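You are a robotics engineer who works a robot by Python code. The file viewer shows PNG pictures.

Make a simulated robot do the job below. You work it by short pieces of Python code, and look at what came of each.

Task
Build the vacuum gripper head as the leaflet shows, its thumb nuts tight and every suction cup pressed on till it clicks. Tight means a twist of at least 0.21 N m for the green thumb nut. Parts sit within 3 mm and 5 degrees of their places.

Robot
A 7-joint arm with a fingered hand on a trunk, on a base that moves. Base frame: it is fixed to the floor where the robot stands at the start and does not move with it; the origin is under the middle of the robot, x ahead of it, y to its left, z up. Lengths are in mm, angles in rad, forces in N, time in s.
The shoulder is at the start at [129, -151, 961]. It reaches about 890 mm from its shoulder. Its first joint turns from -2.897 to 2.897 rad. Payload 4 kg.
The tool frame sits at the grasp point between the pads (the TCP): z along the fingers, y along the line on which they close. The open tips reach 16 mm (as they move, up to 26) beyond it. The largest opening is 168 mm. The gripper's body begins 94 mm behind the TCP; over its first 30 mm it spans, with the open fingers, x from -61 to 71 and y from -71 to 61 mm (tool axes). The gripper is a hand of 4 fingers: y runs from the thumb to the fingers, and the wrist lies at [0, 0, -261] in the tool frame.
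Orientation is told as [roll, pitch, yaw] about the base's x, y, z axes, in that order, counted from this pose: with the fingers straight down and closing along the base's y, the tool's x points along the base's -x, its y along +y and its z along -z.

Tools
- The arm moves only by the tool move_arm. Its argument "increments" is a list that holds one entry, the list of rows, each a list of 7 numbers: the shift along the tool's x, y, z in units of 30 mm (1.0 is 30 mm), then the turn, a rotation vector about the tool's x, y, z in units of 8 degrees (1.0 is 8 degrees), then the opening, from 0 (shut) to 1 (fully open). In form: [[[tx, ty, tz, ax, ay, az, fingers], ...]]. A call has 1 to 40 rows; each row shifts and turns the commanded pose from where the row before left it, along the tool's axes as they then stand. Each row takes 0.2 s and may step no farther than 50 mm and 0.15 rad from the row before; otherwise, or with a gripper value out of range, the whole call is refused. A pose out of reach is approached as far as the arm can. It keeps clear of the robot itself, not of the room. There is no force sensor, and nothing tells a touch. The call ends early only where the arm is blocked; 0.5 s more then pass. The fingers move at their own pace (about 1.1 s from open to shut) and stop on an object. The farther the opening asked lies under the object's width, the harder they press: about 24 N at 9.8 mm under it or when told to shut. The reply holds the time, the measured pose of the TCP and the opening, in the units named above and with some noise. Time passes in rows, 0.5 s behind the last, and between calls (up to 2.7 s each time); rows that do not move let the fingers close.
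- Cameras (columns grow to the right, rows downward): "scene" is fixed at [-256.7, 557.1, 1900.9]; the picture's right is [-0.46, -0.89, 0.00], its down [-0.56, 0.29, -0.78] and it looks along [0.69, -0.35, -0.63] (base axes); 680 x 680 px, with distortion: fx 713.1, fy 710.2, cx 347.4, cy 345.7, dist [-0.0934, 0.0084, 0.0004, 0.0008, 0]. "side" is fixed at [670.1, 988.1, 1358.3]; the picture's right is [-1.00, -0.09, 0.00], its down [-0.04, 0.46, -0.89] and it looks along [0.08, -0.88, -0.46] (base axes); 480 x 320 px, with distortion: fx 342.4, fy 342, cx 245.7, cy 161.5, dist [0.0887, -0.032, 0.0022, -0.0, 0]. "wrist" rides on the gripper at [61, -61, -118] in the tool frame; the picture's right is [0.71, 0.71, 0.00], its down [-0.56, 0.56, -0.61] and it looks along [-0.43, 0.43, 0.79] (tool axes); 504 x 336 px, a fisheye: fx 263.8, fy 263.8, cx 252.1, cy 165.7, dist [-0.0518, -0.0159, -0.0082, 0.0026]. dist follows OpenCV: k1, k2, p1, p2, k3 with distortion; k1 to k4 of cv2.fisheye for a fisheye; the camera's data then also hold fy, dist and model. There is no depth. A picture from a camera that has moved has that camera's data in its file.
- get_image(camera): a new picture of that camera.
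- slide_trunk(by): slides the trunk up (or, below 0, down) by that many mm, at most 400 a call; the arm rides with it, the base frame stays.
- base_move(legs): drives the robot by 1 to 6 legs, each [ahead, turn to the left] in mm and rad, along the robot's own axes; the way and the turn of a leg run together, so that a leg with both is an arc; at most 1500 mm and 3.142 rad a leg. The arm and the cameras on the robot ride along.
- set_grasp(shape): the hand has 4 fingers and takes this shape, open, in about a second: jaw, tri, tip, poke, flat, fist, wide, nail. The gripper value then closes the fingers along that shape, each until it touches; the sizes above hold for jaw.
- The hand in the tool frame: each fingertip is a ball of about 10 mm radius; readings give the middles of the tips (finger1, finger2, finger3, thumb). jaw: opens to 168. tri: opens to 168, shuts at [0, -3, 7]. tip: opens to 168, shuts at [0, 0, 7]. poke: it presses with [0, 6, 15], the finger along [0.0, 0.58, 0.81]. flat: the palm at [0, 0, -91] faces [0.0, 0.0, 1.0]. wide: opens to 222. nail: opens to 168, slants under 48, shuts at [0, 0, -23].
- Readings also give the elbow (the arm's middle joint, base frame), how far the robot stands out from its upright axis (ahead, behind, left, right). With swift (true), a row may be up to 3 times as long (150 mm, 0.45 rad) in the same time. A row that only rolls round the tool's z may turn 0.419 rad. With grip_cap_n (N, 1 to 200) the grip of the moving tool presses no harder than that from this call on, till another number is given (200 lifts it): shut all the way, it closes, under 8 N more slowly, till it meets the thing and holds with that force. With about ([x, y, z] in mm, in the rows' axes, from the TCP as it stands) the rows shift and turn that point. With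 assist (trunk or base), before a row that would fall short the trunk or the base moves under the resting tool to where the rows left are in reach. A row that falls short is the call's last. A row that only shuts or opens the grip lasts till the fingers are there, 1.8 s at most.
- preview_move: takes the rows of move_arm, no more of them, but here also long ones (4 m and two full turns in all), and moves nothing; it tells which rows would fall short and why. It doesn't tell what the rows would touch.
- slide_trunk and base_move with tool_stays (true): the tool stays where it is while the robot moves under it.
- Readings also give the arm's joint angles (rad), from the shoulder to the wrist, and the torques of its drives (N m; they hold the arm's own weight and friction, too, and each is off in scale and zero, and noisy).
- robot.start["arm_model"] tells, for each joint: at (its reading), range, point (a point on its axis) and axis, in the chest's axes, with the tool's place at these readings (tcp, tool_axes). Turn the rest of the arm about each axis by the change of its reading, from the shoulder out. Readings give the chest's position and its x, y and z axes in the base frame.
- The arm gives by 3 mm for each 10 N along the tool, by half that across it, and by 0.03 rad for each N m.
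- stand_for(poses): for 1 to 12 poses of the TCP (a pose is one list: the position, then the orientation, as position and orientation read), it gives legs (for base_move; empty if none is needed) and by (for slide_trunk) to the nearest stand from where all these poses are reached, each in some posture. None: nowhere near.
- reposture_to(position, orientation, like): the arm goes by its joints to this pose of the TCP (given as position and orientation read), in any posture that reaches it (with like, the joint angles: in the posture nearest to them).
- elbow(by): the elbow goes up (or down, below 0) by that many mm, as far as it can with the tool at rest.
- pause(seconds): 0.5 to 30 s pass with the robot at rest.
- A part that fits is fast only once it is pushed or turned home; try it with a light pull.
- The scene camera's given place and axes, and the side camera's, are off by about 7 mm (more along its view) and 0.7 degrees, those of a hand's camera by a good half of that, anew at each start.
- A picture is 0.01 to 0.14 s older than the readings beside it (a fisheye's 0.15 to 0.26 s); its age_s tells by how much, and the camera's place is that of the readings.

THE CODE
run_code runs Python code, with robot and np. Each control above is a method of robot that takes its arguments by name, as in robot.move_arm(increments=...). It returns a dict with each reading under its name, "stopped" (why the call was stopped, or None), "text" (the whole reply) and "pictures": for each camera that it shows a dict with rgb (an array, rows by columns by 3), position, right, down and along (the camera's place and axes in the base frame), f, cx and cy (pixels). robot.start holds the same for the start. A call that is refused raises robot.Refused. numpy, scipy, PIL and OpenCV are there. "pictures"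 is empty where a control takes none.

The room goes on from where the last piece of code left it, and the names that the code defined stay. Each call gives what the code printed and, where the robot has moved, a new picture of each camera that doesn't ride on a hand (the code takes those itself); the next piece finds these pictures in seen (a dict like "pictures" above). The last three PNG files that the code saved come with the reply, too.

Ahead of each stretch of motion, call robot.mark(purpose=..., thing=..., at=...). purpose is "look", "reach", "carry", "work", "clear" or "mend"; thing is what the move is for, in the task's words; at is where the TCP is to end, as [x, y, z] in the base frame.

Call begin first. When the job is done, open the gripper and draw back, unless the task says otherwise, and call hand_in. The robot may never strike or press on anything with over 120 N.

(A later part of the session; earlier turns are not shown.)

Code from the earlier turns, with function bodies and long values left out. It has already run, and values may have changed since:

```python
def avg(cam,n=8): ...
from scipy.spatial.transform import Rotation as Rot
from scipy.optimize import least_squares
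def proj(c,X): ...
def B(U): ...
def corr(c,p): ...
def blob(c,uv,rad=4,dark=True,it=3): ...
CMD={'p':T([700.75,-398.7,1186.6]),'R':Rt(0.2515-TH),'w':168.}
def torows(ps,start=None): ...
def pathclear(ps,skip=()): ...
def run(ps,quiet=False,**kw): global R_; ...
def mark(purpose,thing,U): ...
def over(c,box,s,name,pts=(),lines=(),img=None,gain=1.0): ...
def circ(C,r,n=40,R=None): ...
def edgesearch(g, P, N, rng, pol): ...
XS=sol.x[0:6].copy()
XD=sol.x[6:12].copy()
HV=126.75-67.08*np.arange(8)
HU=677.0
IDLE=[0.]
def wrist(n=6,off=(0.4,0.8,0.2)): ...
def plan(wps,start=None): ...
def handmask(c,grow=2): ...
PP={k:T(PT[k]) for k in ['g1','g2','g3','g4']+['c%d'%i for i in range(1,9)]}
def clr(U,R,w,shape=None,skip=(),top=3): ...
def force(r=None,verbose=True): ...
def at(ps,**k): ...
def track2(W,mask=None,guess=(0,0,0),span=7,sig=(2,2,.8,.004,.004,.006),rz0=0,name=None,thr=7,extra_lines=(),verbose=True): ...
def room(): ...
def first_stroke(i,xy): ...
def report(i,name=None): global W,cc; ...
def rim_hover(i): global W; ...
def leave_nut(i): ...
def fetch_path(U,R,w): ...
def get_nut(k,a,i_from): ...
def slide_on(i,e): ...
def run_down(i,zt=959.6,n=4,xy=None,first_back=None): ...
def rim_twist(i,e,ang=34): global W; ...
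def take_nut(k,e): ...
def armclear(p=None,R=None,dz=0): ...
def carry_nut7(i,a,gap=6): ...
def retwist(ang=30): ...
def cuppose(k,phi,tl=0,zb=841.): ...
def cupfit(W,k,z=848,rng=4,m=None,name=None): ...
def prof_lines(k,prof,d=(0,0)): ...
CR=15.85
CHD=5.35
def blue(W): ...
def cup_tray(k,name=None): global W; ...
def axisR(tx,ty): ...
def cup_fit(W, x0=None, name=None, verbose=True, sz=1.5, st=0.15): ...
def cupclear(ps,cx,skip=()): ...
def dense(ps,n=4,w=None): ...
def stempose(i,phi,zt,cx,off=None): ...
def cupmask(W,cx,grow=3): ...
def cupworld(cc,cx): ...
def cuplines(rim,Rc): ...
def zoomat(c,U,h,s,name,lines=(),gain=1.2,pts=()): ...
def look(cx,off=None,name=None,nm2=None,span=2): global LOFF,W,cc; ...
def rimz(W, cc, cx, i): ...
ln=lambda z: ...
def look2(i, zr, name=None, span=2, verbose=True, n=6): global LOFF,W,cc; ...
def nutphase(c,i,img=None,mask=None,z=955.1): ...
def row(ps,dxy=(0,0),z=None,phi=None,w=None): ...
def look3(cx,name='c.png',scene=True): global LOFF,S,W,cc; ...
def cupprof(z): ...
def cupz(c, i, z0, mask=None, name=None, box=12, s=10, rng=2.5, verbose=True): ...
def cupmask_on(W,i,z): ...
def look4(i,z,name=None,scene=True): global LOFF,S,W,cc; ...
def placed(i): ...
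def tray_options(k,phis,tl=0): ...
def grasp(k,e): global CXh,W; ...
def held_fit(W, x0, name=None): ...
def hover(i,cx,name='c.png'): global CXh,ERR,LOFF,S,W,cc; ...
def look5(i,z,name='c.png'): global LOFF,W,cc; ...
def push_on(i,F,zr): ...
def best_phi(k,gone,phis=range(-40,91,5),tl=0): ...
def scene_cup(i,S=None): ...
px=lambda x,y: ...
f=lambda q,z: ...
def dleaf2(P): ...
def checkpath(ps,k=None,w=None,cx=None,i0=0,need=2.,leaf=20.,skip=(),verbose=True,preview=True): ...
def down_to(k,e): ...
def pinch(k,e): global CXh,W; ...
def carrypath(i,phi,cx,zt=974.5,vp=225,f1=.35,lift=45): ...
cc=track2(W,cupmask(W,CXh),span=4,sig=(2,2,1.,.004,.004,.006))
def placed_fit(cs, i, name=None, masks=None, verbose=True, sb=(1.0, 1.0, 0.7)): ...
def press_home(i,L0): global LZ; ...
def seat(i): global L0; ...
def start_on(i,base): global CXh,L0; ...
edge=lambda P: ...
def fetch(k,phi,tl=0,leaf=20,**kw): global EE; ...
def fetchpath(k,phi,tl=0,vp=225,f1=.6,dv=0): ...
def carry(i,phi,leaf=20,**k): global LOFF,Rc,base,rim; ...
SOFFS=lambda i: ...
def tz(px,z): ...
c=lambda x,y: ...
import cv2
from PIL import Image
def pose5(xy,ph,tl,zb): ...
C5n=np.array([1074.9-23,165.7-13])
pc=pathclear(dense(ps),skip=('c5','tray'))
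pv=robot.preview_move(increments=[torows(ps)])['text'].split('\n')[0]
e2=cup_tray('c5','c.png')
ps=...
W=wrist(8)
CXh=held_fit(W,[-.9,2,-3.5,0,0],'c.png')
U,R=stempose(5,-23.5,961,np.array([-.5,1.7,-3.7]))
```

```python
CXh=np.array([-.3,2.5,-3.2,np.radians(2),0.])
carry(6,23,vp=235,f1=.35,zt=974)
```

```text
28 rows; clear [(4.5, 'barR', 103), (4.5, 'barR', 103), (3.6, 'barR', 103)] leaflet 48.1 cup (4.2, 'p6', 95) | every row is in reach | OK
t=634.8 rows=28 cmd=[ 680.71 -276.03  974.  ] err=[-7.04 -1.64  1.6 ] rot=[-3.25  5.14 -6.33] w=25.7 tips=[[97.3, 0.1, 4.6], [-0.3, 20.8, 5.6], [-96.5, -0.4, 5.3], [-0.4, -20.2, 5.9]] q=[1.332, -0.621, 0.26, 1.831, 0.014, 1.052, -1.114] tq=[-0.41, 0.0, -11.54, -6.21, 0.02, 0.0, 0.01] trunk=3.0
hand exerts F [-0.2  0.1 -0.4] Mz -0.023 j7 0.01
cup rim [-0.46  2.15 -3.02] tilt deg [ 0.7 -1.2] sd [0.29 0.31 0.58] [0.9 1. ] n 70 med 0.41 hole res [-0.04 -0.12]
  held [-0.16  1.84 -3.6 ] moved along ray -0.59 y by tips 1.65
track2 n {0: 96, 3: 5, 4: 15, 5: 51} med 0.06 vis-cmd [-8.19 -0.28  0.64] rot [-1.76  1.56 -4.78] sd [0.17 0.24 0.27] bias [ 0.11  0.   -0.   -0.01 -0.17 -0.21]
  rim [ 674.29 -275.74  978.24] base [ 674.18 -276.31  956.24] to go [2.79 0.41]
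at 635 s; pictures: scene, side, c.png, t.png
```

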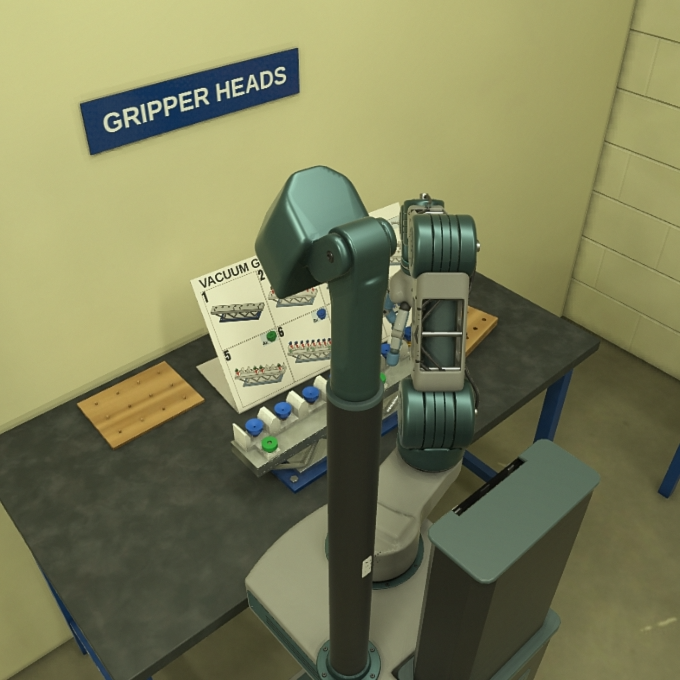

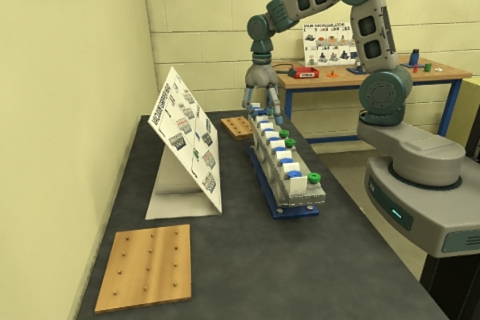

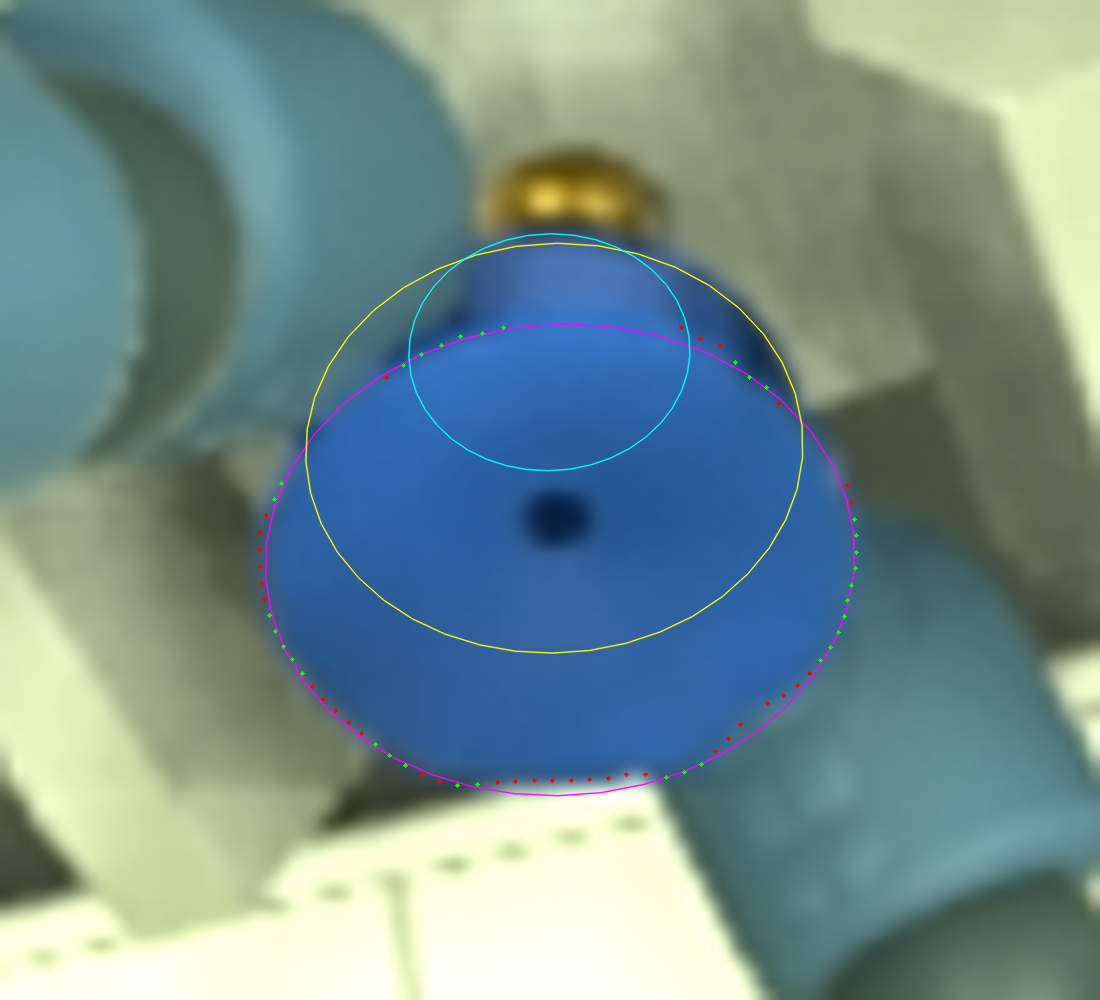

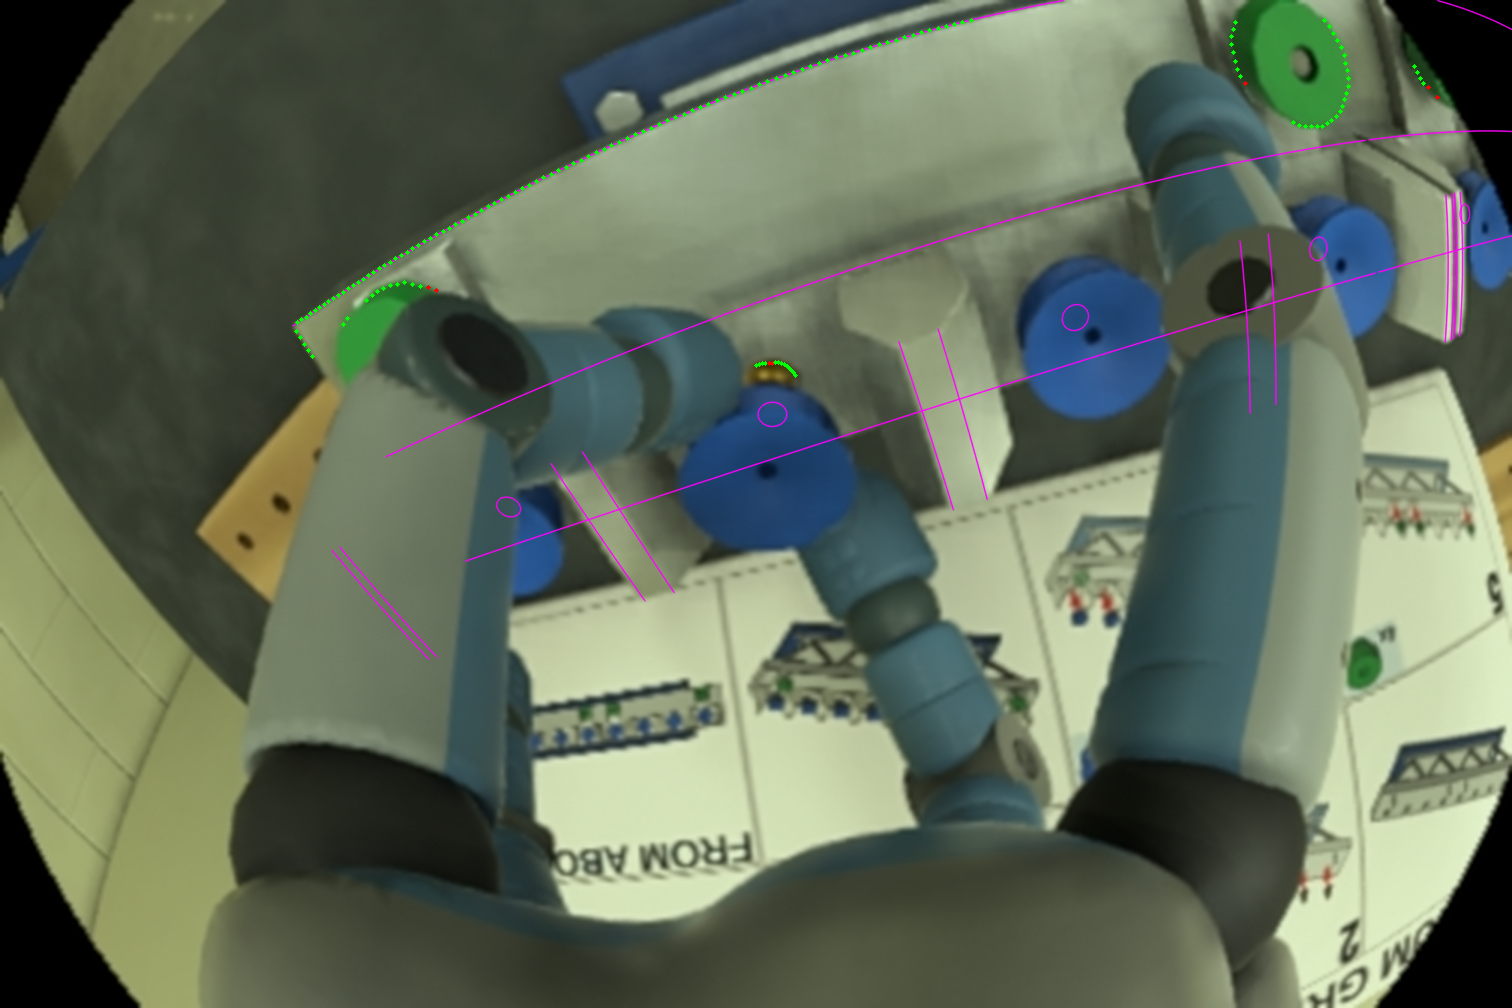

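```python
cc6=cc; W6=W
print(placed_fit([cc],5,None,[handmask(W,1)],sb=(.5,.5,.5)))
print(nutphase(cc,4,mask=handmask(W)))
print(seat(6))
```

```text
cup 5 rim off [-0.12  0.69  0.43] foot off [0.15 0.47 0.43] lean deg (u,v) [-0.7  0.6] sd [1.3 1.5] n [57] bias 0.36 hole res [array([-0.01,  0.23])]
[-0.12  0.69  0.43 -0.01 -0.01  0.36]
({10: (0.062, -15.1), 12: (0.047, 10.6), 14: (0.056, -0.2), 16: (0.045, 1.0)}, 144)
hand exerts F [ 0.   0.2 -0.9] Mz -0.032 j7 0.02
cup rim [-0.4   2.02 -3.22] tilt deg [ 1.6 -1.9] sd [0.28 0.28 0.53] [0.8 0.9] n 71 med 0.28 hole res [ 0.02 -0.13]
  held [-0.23  1.85 -3.54] moved along ray -0.32 y by tips 1.65
track2 n {0: 91, 3: 6, 4: 12, 5: 44} med 0.06 vis-cmd [-7.91 -0.32  0.79] rot [-1.21  1.53 -4.5 ] sd [0.15 0.29 0.25] bias [ 0.13 -0.   -0.   -0.   -0.18 -0.18]
  rim [ 676.97 -275.49  973.68] base [ 676.66 -276.44  951.71] to go [0.25 0.42]
hand exerts F [ 1.   0.  -4.3] Mz -0.012 j7 0.0
track2 n {0: 92, 3: 7, 4: 3, 5: 47} med 0.06 vis-cmd [-7.88 -0.42  2.79] rot [-2.15  1.31 -4.87] sd [0.14 0.34 0.25] bias [ 0.13 -0.   -0.   -0.03 -0.1  -0.2 ]
  TCP [ 675.45 -275.68  966.44] rim z by axis 970.47 miss [0.09 0.22] hole px [254.78 156.68]
hand exerts F [ 1.7  0.8 -9.5] Mz -0.002 j7 -0.01
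track2 n {0: 92, 3: 8, 5: 46} med 0.06 vis-cmd [-7.42 -0.03  4.08] rot [-0.84  0.   -5.15] sd [0.13 0.36 0.25] bias [ 0.14 -0.   -0.    0.08  0.   -0.23]
  TCP [ 675.51 -275.28  960.88] rim z by axis 964.88 miss [0.18 0.46] hole px [254.54 156.77]
[[97.3, 0.1, 4.6], [-0.3, 20.8, 5.6], [-96.5, -0.4, 5.3], [-0.4, -20.2, 5.9]]
shift [0.54 0.42]
t=643.2 rows=8 cmd=[ 682.37 -275.13  969.66] err=[-5.7   1.43 11.54] rot=[-2.81 -8.78 -5.31] w=0.0 tips=[[97.7, 0.8, 4.5], [0.0, 6.6, 5.7], [-96.7, 0.3, 5.1], [-0.8, -5.4, 4.4]] q=[1.367, -0.663, 0.267, 1.805, -0.009, 1.063, -1.087] tq=[0.27, 0.83, -2.59, -0.61, 0.31, -0.37, 0.0] trunk=3.0
hand exerts F [  0.1  -2.3 -24.7] Mz -0.011 j7 0.0
  cmd z 969.7 TCP [ 676.59 -275.45  978.6 ] read z 981.2 tips [0.0, 6.6, 5.7] [-0.8, -5.4, 4.4]
  cup 6 outline z 963.72 n 31 up/down [None, np.float64(963.72)]
(array([  0.06,  -2.27, -24.67]), np.float64(963.7171081315553))
at 643 s; pictures: scene, side, t.png, c2.png, c.png
```

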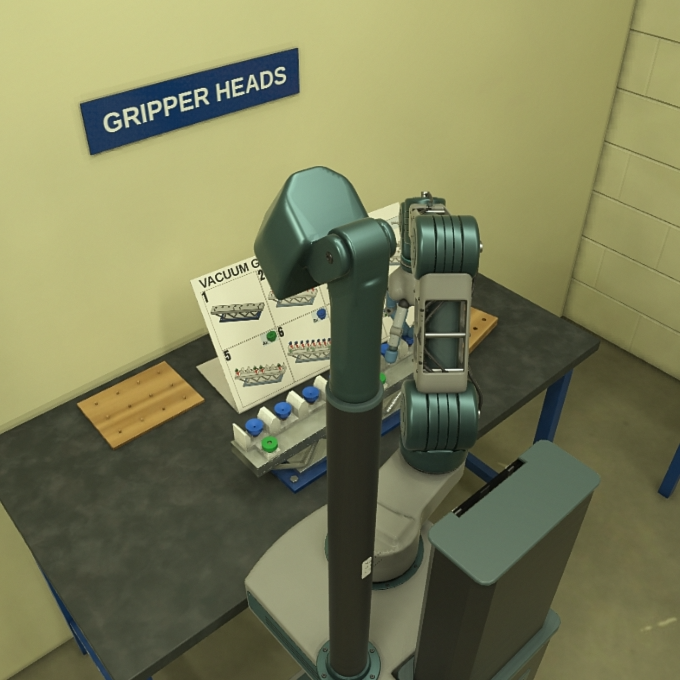

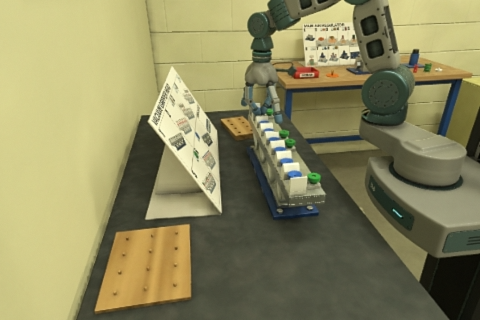

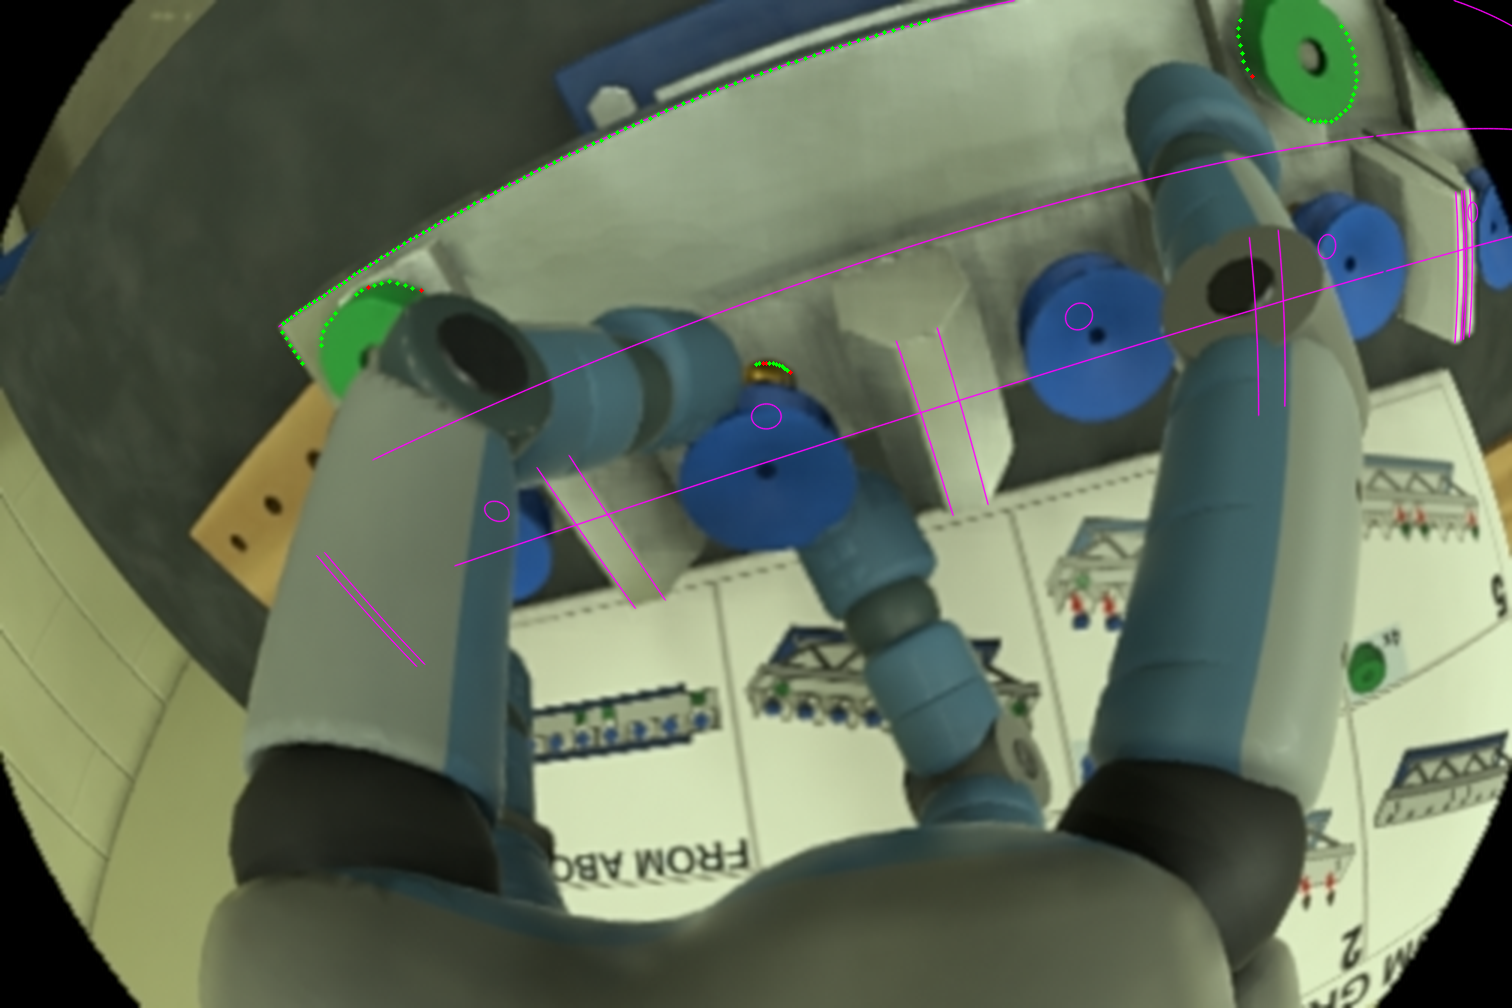

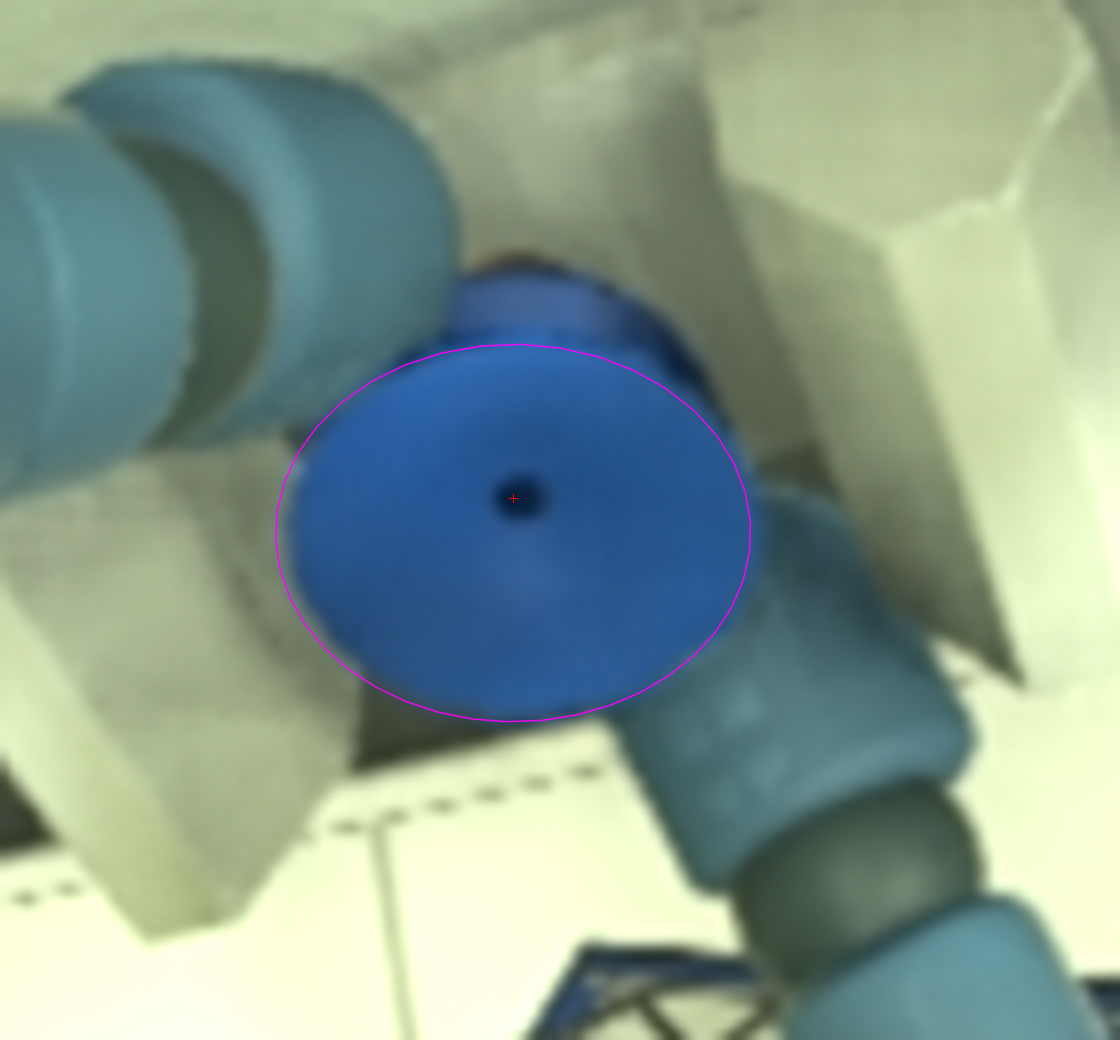

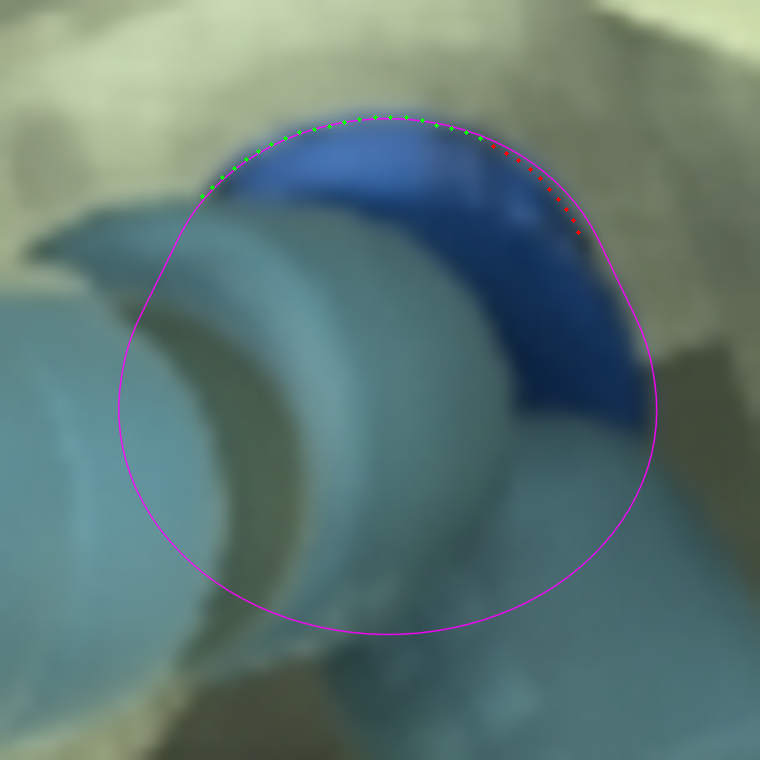

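```python
p0=CMD['p'].copy()
ps=plan([dict(p=[p0[0],p0[1],996],v=14,b=4),dict(p=[p0[0],p0[1],1022],v=18,w=60)]); at(ps); at(ps)
for idle in (0,.5,1):
    IDLE[0]=idle; print(pathclear(dense(ps)[8:],skip=('cup6','p6')))
print([(round(q['p'][2]),round(q['w'])) for q in ps])
assert min(pathclear(dense(ps)[8:],skip=('cup6','p6'))[0] for IDLE[0] in (0,.5,1))>2
mark('clear','blue suction cup',ps[-1]['p']); run(ps); force()
W=wrist(12,off=(-7.5,-.3,.8)); cc=track2(W,handmask(W,1),span=5,name='t.png',sig=(2,2,1.,.004,.004,.006)); ccF1=cc; WF1=W
```

```text
(15.7, 'barR', 0)
(15.7, 'barR', 0)
(11.0, 'barR', 0)
[(981, 0), (992, 0), (1003, 15), (1013, 38), (1022, 60), (1022, 60), (1022, 60)]
t=644.8 rows=7 cmd=[ 682.37 -275.13 1022.  ] err=[-8.74  0.47  2.6 ] rot=[ 1.31 -0.53 -5.33] w=59.5 tips=[[123.4, 0.0, -13.2], [0.1, 39.7, 7.4], [-124.2, 0.0, -12.6], [0.2, -39.0, 6.0]] q=[1.344, -0.635, 0.208, 1.726, -0.005, 1.208, -1.096] tq=[-0.37, 0.2, -10.61, -6.92, 0.04, 0.01, -0.01] trunk=3.0
hand exerts F [-0.3 -0.2 -1.1] Mz -0.004 j7 -0.01
track2 n {0: 83, 4: 45} med 0.08 vis-cmd [-7.04  1.42  1.68] rot [-0.45  0.32 -3.52] sd [0.32 0.43 0.36] bias [ 0.06  0.    0.    0.   -0.32  0.  ]
at 645 s; pictures: scene, side, t.png
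```

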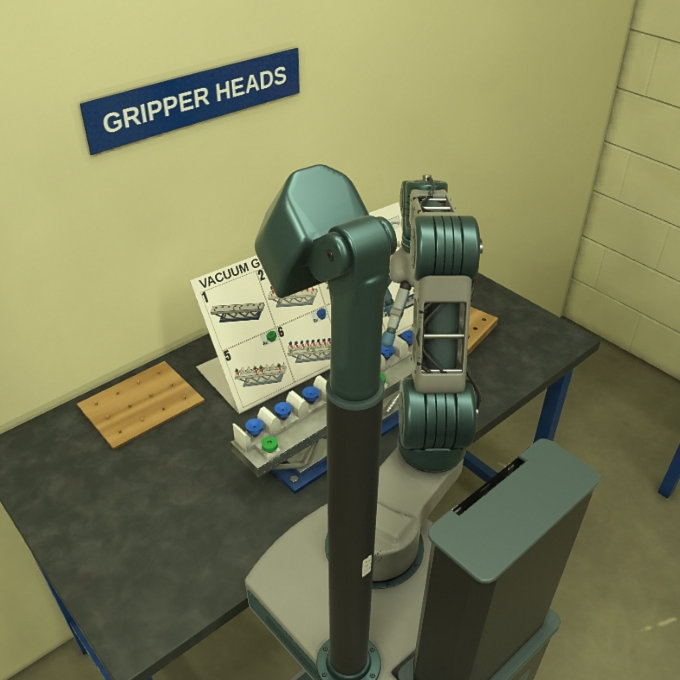

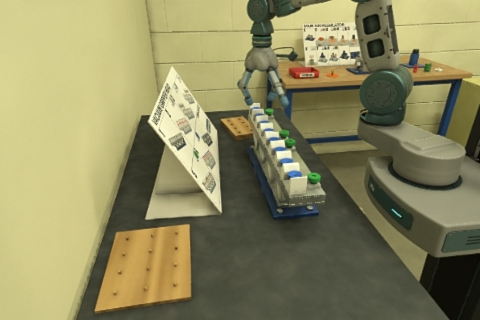

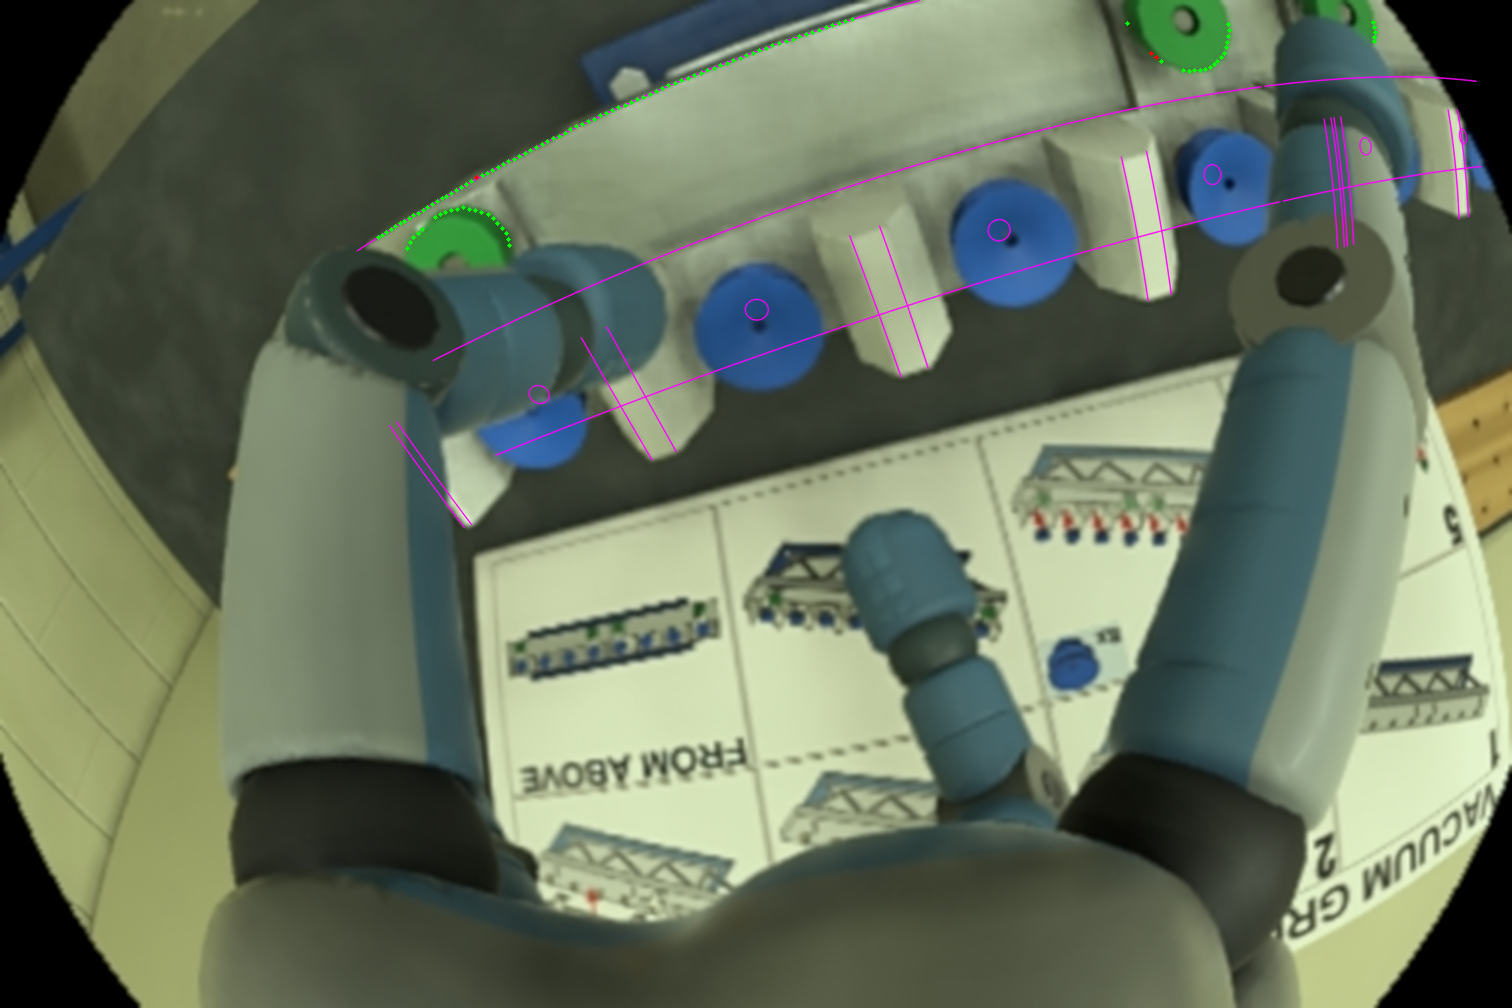

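```python
m=handmask(W,1)
for i in (6,5,4):
    placed_fit([cc],i,'p%d.png'%i if i==6 else None,[m],sb=(.4,.4,1.5))
placed_fit([cc,cc6],5,None,[m,handmask(W6,1)],sb=(.6,.6,1.5))
S=corr(avg('scene',40),XS)
for i in (0,1,2):
    try: print(i,scene_cup(i))
    except Exception as e: print(i,e)
t=np.linspace(0,2*np.pi,60)
over(S,(225,375,335,465),11,'s.png',lines=[circ(B([HU,HV[i],963.6]),CR) for i in range(4)],gain=1.3)
```

```text
cup 6 rim off [-0.01  1.02  1.86] foot off [0.3  0.11 1.88] lean deg (u,v) [-0.8  2.4] sd [1.3 1.9] n [76] bias 0.06 hole res [array([0.05, 0.24])]
cup 5 rim off [-0.53  0.75  1.46] foot off [-0.03  0.38  1.47] lean deg (u,v) [-1.3  1. ] sd [1.2 1.9] n [76] bias 0.18 hole res [array([-0.05,  0.33])]
cup 4 rim off [-0.27  0.66  0.57] foot off [0.05 0.05 0.58] lean deg (u,v) [-0.8  1.6] sd [1.4 1.3] n [46] bias -0.07 hole res [array([ 0.09, -0.04])]
cup 5 rim off [-0.08  0.74  0.33] foot off [0.34 0.9  0.33] lean deg (u,v) [-1.1 -0.4] sd [1.1 1.2] n [76, 71] bias 0.32 hole res [array([-0.2 ,  0.27]), array([0.17, 0.19])]
cup 0 hole px off [ 0.39 -0.31]
0 None
cup 1 hole px off [-0.41 -0.22]
1 None
cup 2 hole px off [-0.22 -0.21]
2 None
at 645 s; pictures: p6.png, s.png
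```

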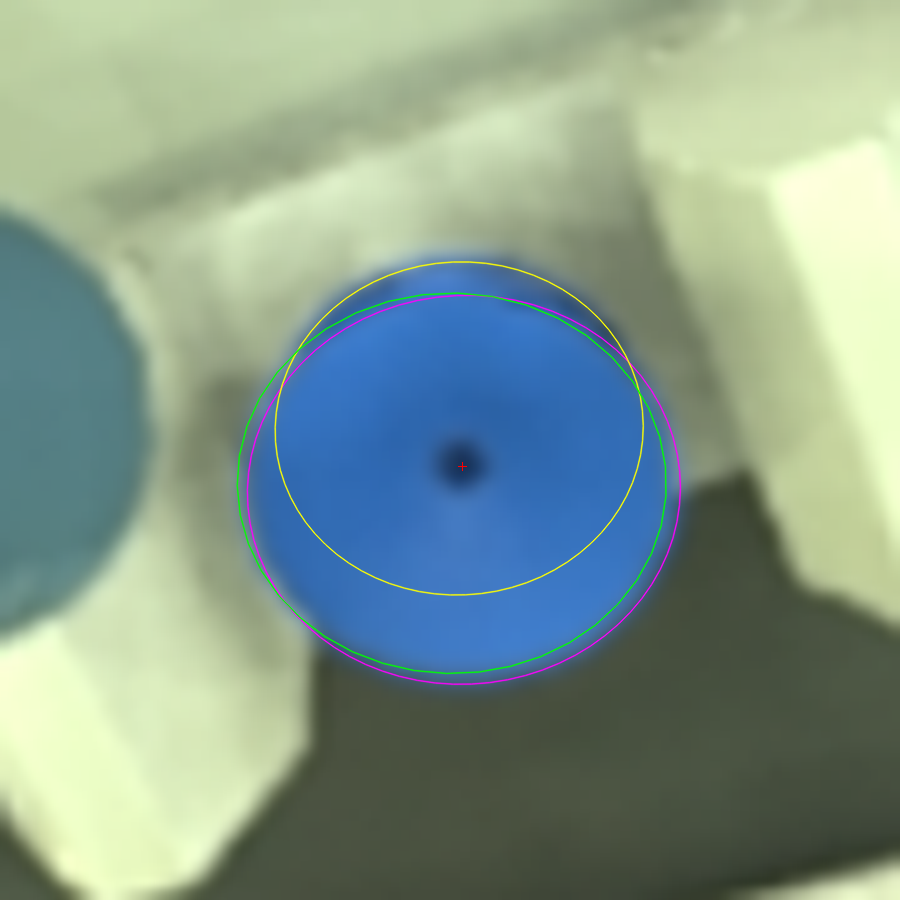

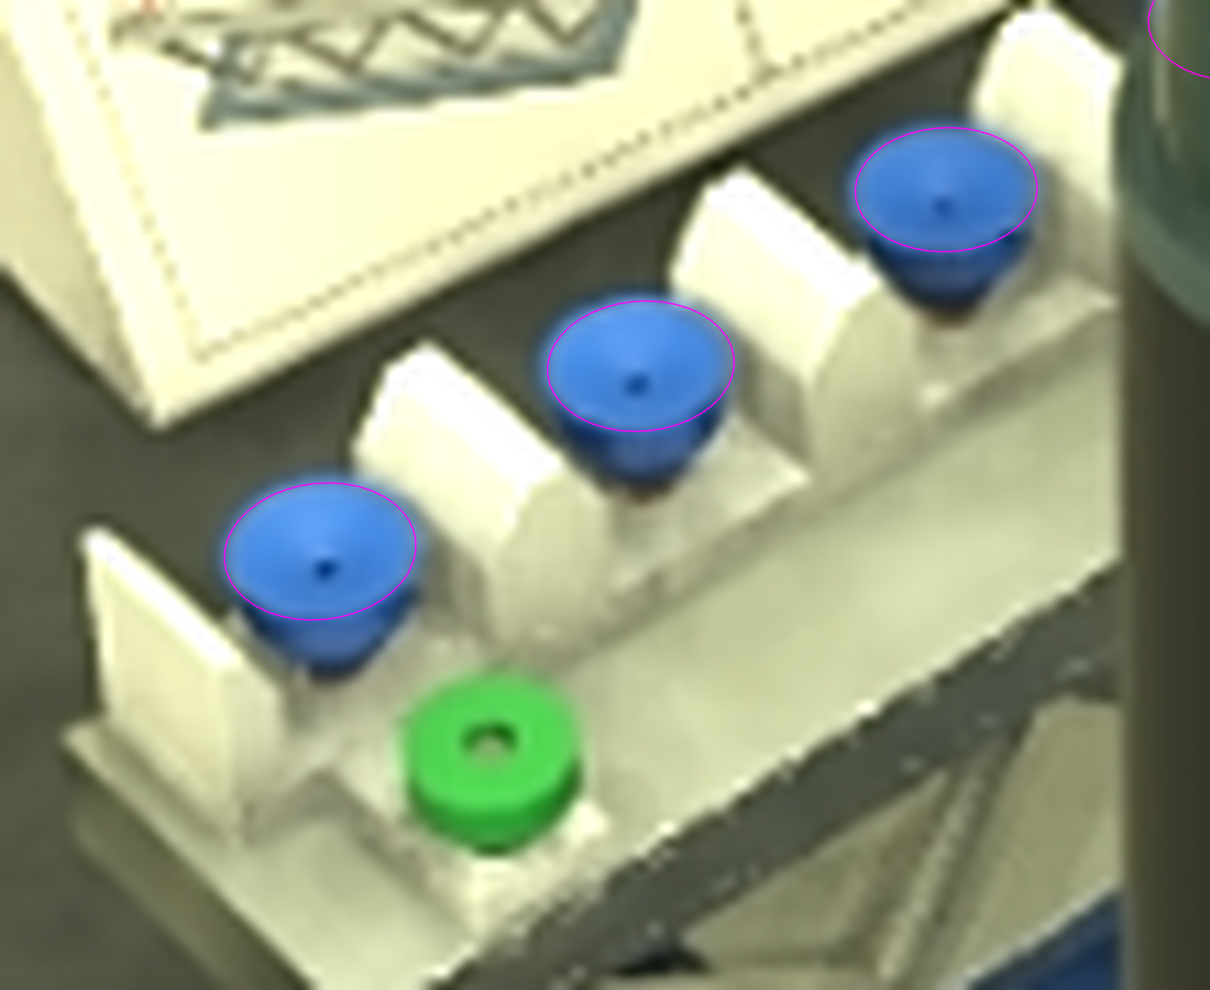

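```python
def scene_fit(S,i,verbose=True,name=None):
    t=np.linspace(0,2*np.pi,72,endpoint=False); Dd=np.c_[np.cos(t),np.sin(t),0*t]; C0=np.array([HU,HV[i],963.6]); x=np.zeros(7)
    Rx=lambda x:Rot.from_rotvec([x[3],x[4],0]).as_matrix(); Wd=lambda x,P:B(C0+x[:3]+P@Rx(x).T); H0=np.array([[0,0,-CHD]])
    M=np.vstack([Dd*r+[0,0,z] for r,z in [(15.85,0),(15.85,-.8),(14.2,-9),(14.2,-11.8),(8.2,-22)]]); RM=Dd*15.85
    f=S['f64']; bl=400*(f[...,2]-f[...,1])/(f.sum(2)+60); g=f[...,1]; r=f[...,0]
    h=np.array(blob(S,proj(S,Wd(x,H0))[0],rad=2))
    def nrm(P):
        Tn=np.roll(P,-1,0)-np.roll(P,1,0); Tn/=np.linalg.norm(Tn,axis=1)[:,None]; N=np.c_[Tn[:,1],-Tn[:,0]]; return N*np.sign(((P-P.mean(0))*N).sum(1))[:,None]
    for rg in (2,1.5,1.2):
        P=proj(S,Wd(x,M)); hh=cv2.convexHull(P.astype(np.float32),returnPoints=False).ravel(); P=P[hh]; N=nrm(P); off,s_=edgesearch(f[...,2]-f[...,0],P,N,rg,-1); ok=s_>6
        P2=proj(S,Wd(x,RM)); N2=nrm(P2); lo=N2[:,1]>.6; o2,s2=edgesearch(g,P2,N2,rg,-1); ok2=lo&(s2>6)
        def fun(x):
            e=(((proj(S,Wd(x,M[hh][ok]))-(P+N*off[:,None])[ok])*N[ok]).sum(1)+x[5])/.25; e2=(((proj(S,Wd(x,RM[ok2]))-(P2+N2*o2[:,None])[ok2])*N2[ok2]).sum(1))/.2
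            rb=lambda e:np.sign(e)*np.sqrt(np.log1p(e*e))*.4
            return np.r_[(proj(S,Wd(x,H0))[0]-h)/.2,rb(e),rb(e2),x[2]/.3,x[:2]/3,x[3:5]/.2,x[5]/.4,x[6]]
        s=least_squares(fun,x,x_scale=[1,1,1,.02,.02,.3,1]); x=s.x
    sd=np.sqrt(np.diag(np.linalg.inv(s.jac.T@s.jac))); ax=Rx(x)[:,2]
    print('cup',i,'rim off',x[:3].round(2),'foot',(x[:3]+Rx(x)@[0,0,-22]+[0,0,22]).round(2),'lean',np.degrees(ax[:2]).round(1),'sd',np.degrees(sd[3:5]).round(1),'n',ok.sum(),ok2.sum(),'bias',x[5].round(2),'hole',(proj(S,Wd(x,H0))[0]-h).round(2))
    return x
for i in (0,1,2,5,6):
    try: scene_fit(S,i)
    except Exception as e: print(i,e)
Dm=corr(avg('side',30),XD)
over(Dm,(240,90,335,205),9,'d.png',lines=[circ(B([HU,HV[i],963.6]),CR) for i in range(8)],gain=1.2)
```

```text
cup 0 rim off [ 0.41 -0.83  0.01] foot [ 1.3  -1.34  0.03] lean [-2.3  1.3] sd [1.4 1.1] n 78 24 bias -0.18 hole [-0.17 -0.12]
cup 1 rim off [1.22 0.1  0.01] foot [ 2.03 -0.43  0.03] lean [-2.1  1.4] sd [1.3 1.2] n 78 24 bias -0.21 hole [-0.04 -0.19]
cup 2 rim off [0.77 0.21 0.  ] foot [ 1.42 -0.69  0.03] lean [-1.7  2.3] sd [1.2 1.1] n 78 25 bias -0.15 hole [-0.08 -0.05]
cup 5 rim off [-0.22 -0.17 -0.  ] foot [ 1.18 -1.25  0.07] lean [-3.6  2.8] sd [2.  2.1] n 37 22 bias -0.37 hole [ 0.02 -0.15]
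cup 6 rim off [ 0.66 -0.57  0.01] foot [ 1.34 -1.03  0.02] lean [-1.8  1.2] sd [1.7 2.4] n 46 16 bias -0.41 hole [-0.03  0.03]
at 645 s; pictures: d.png
```

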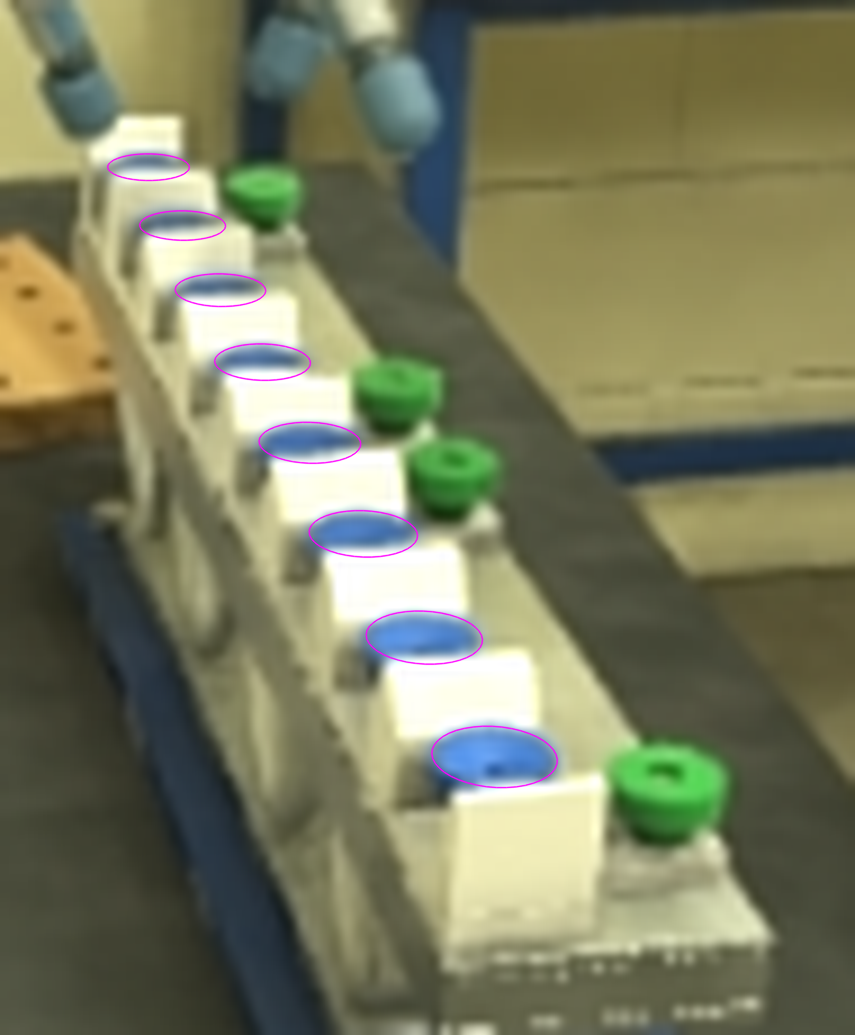

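```python
p0=CMD['p'].copy()
ps=plan([dict(p=[p0[0]-10,p0[1],1065],v=30,b=20,w=80),dict(p=[p0[0]-60,p0[1]-10,1120],v=35,w=110)]); at(ps)
ok=checkpath(ps,need=15,leaf=40); assert ok
mark('clear','vacuum gripper head',ps[-1]['p']); run(ps); force()
W=wrist(8,off=(-7,0,1)); over(W,(0,0,504,336),3,'w.png',gain=1.2)
S=corr(avg('scene',10),XS)
a=robot.start['pictures']['scene']['rgb'] if 'pictures' in robot.start and 'scene' in robot.start['pictures'] else None
b=np.clip(S['f64'],0,255).astype(np.uint8)
if a is not None:
    Image.fromarray(np.vstack([a[180:520,40:640],b[180:520,40:640]])).resize((1200,1360),Image.BICUBIC).save('cmp.png')
```

```text
6 rows; clear [(40.6, 'barR', 0), (40.6, 'barR', 0), (39.6, 'barR', 0)] leaflet 167.8 cup (99,) | every row is in reach | OK
t=646.4 rows=6 cmd=[ 622.37 -285.13 1120.  ] err=[-7.19  0.21  1.7 ] rot=[ 1.31 -0.53 -5.33] w=109.7 tips=[[123.4, 0.0, -13.2], [1.0, 63.6, 6.6], [-124.2, 0.0, -12.6], [-0.4, -63.7, 6.0]] q=[1.395, -0.56, 0.056, 1.574, -0.035, 1.511, -1.19] tq=[-0.81, -0.34, -9.01, -7.36, 0.06, 0.13, -0.04] trunk=3.0
hand exerts F [-0.   0.7 -0.3] Mz 0.01 j7 -0.04
at 646 s; pictures: scene, side, w.png, cmp.png
```

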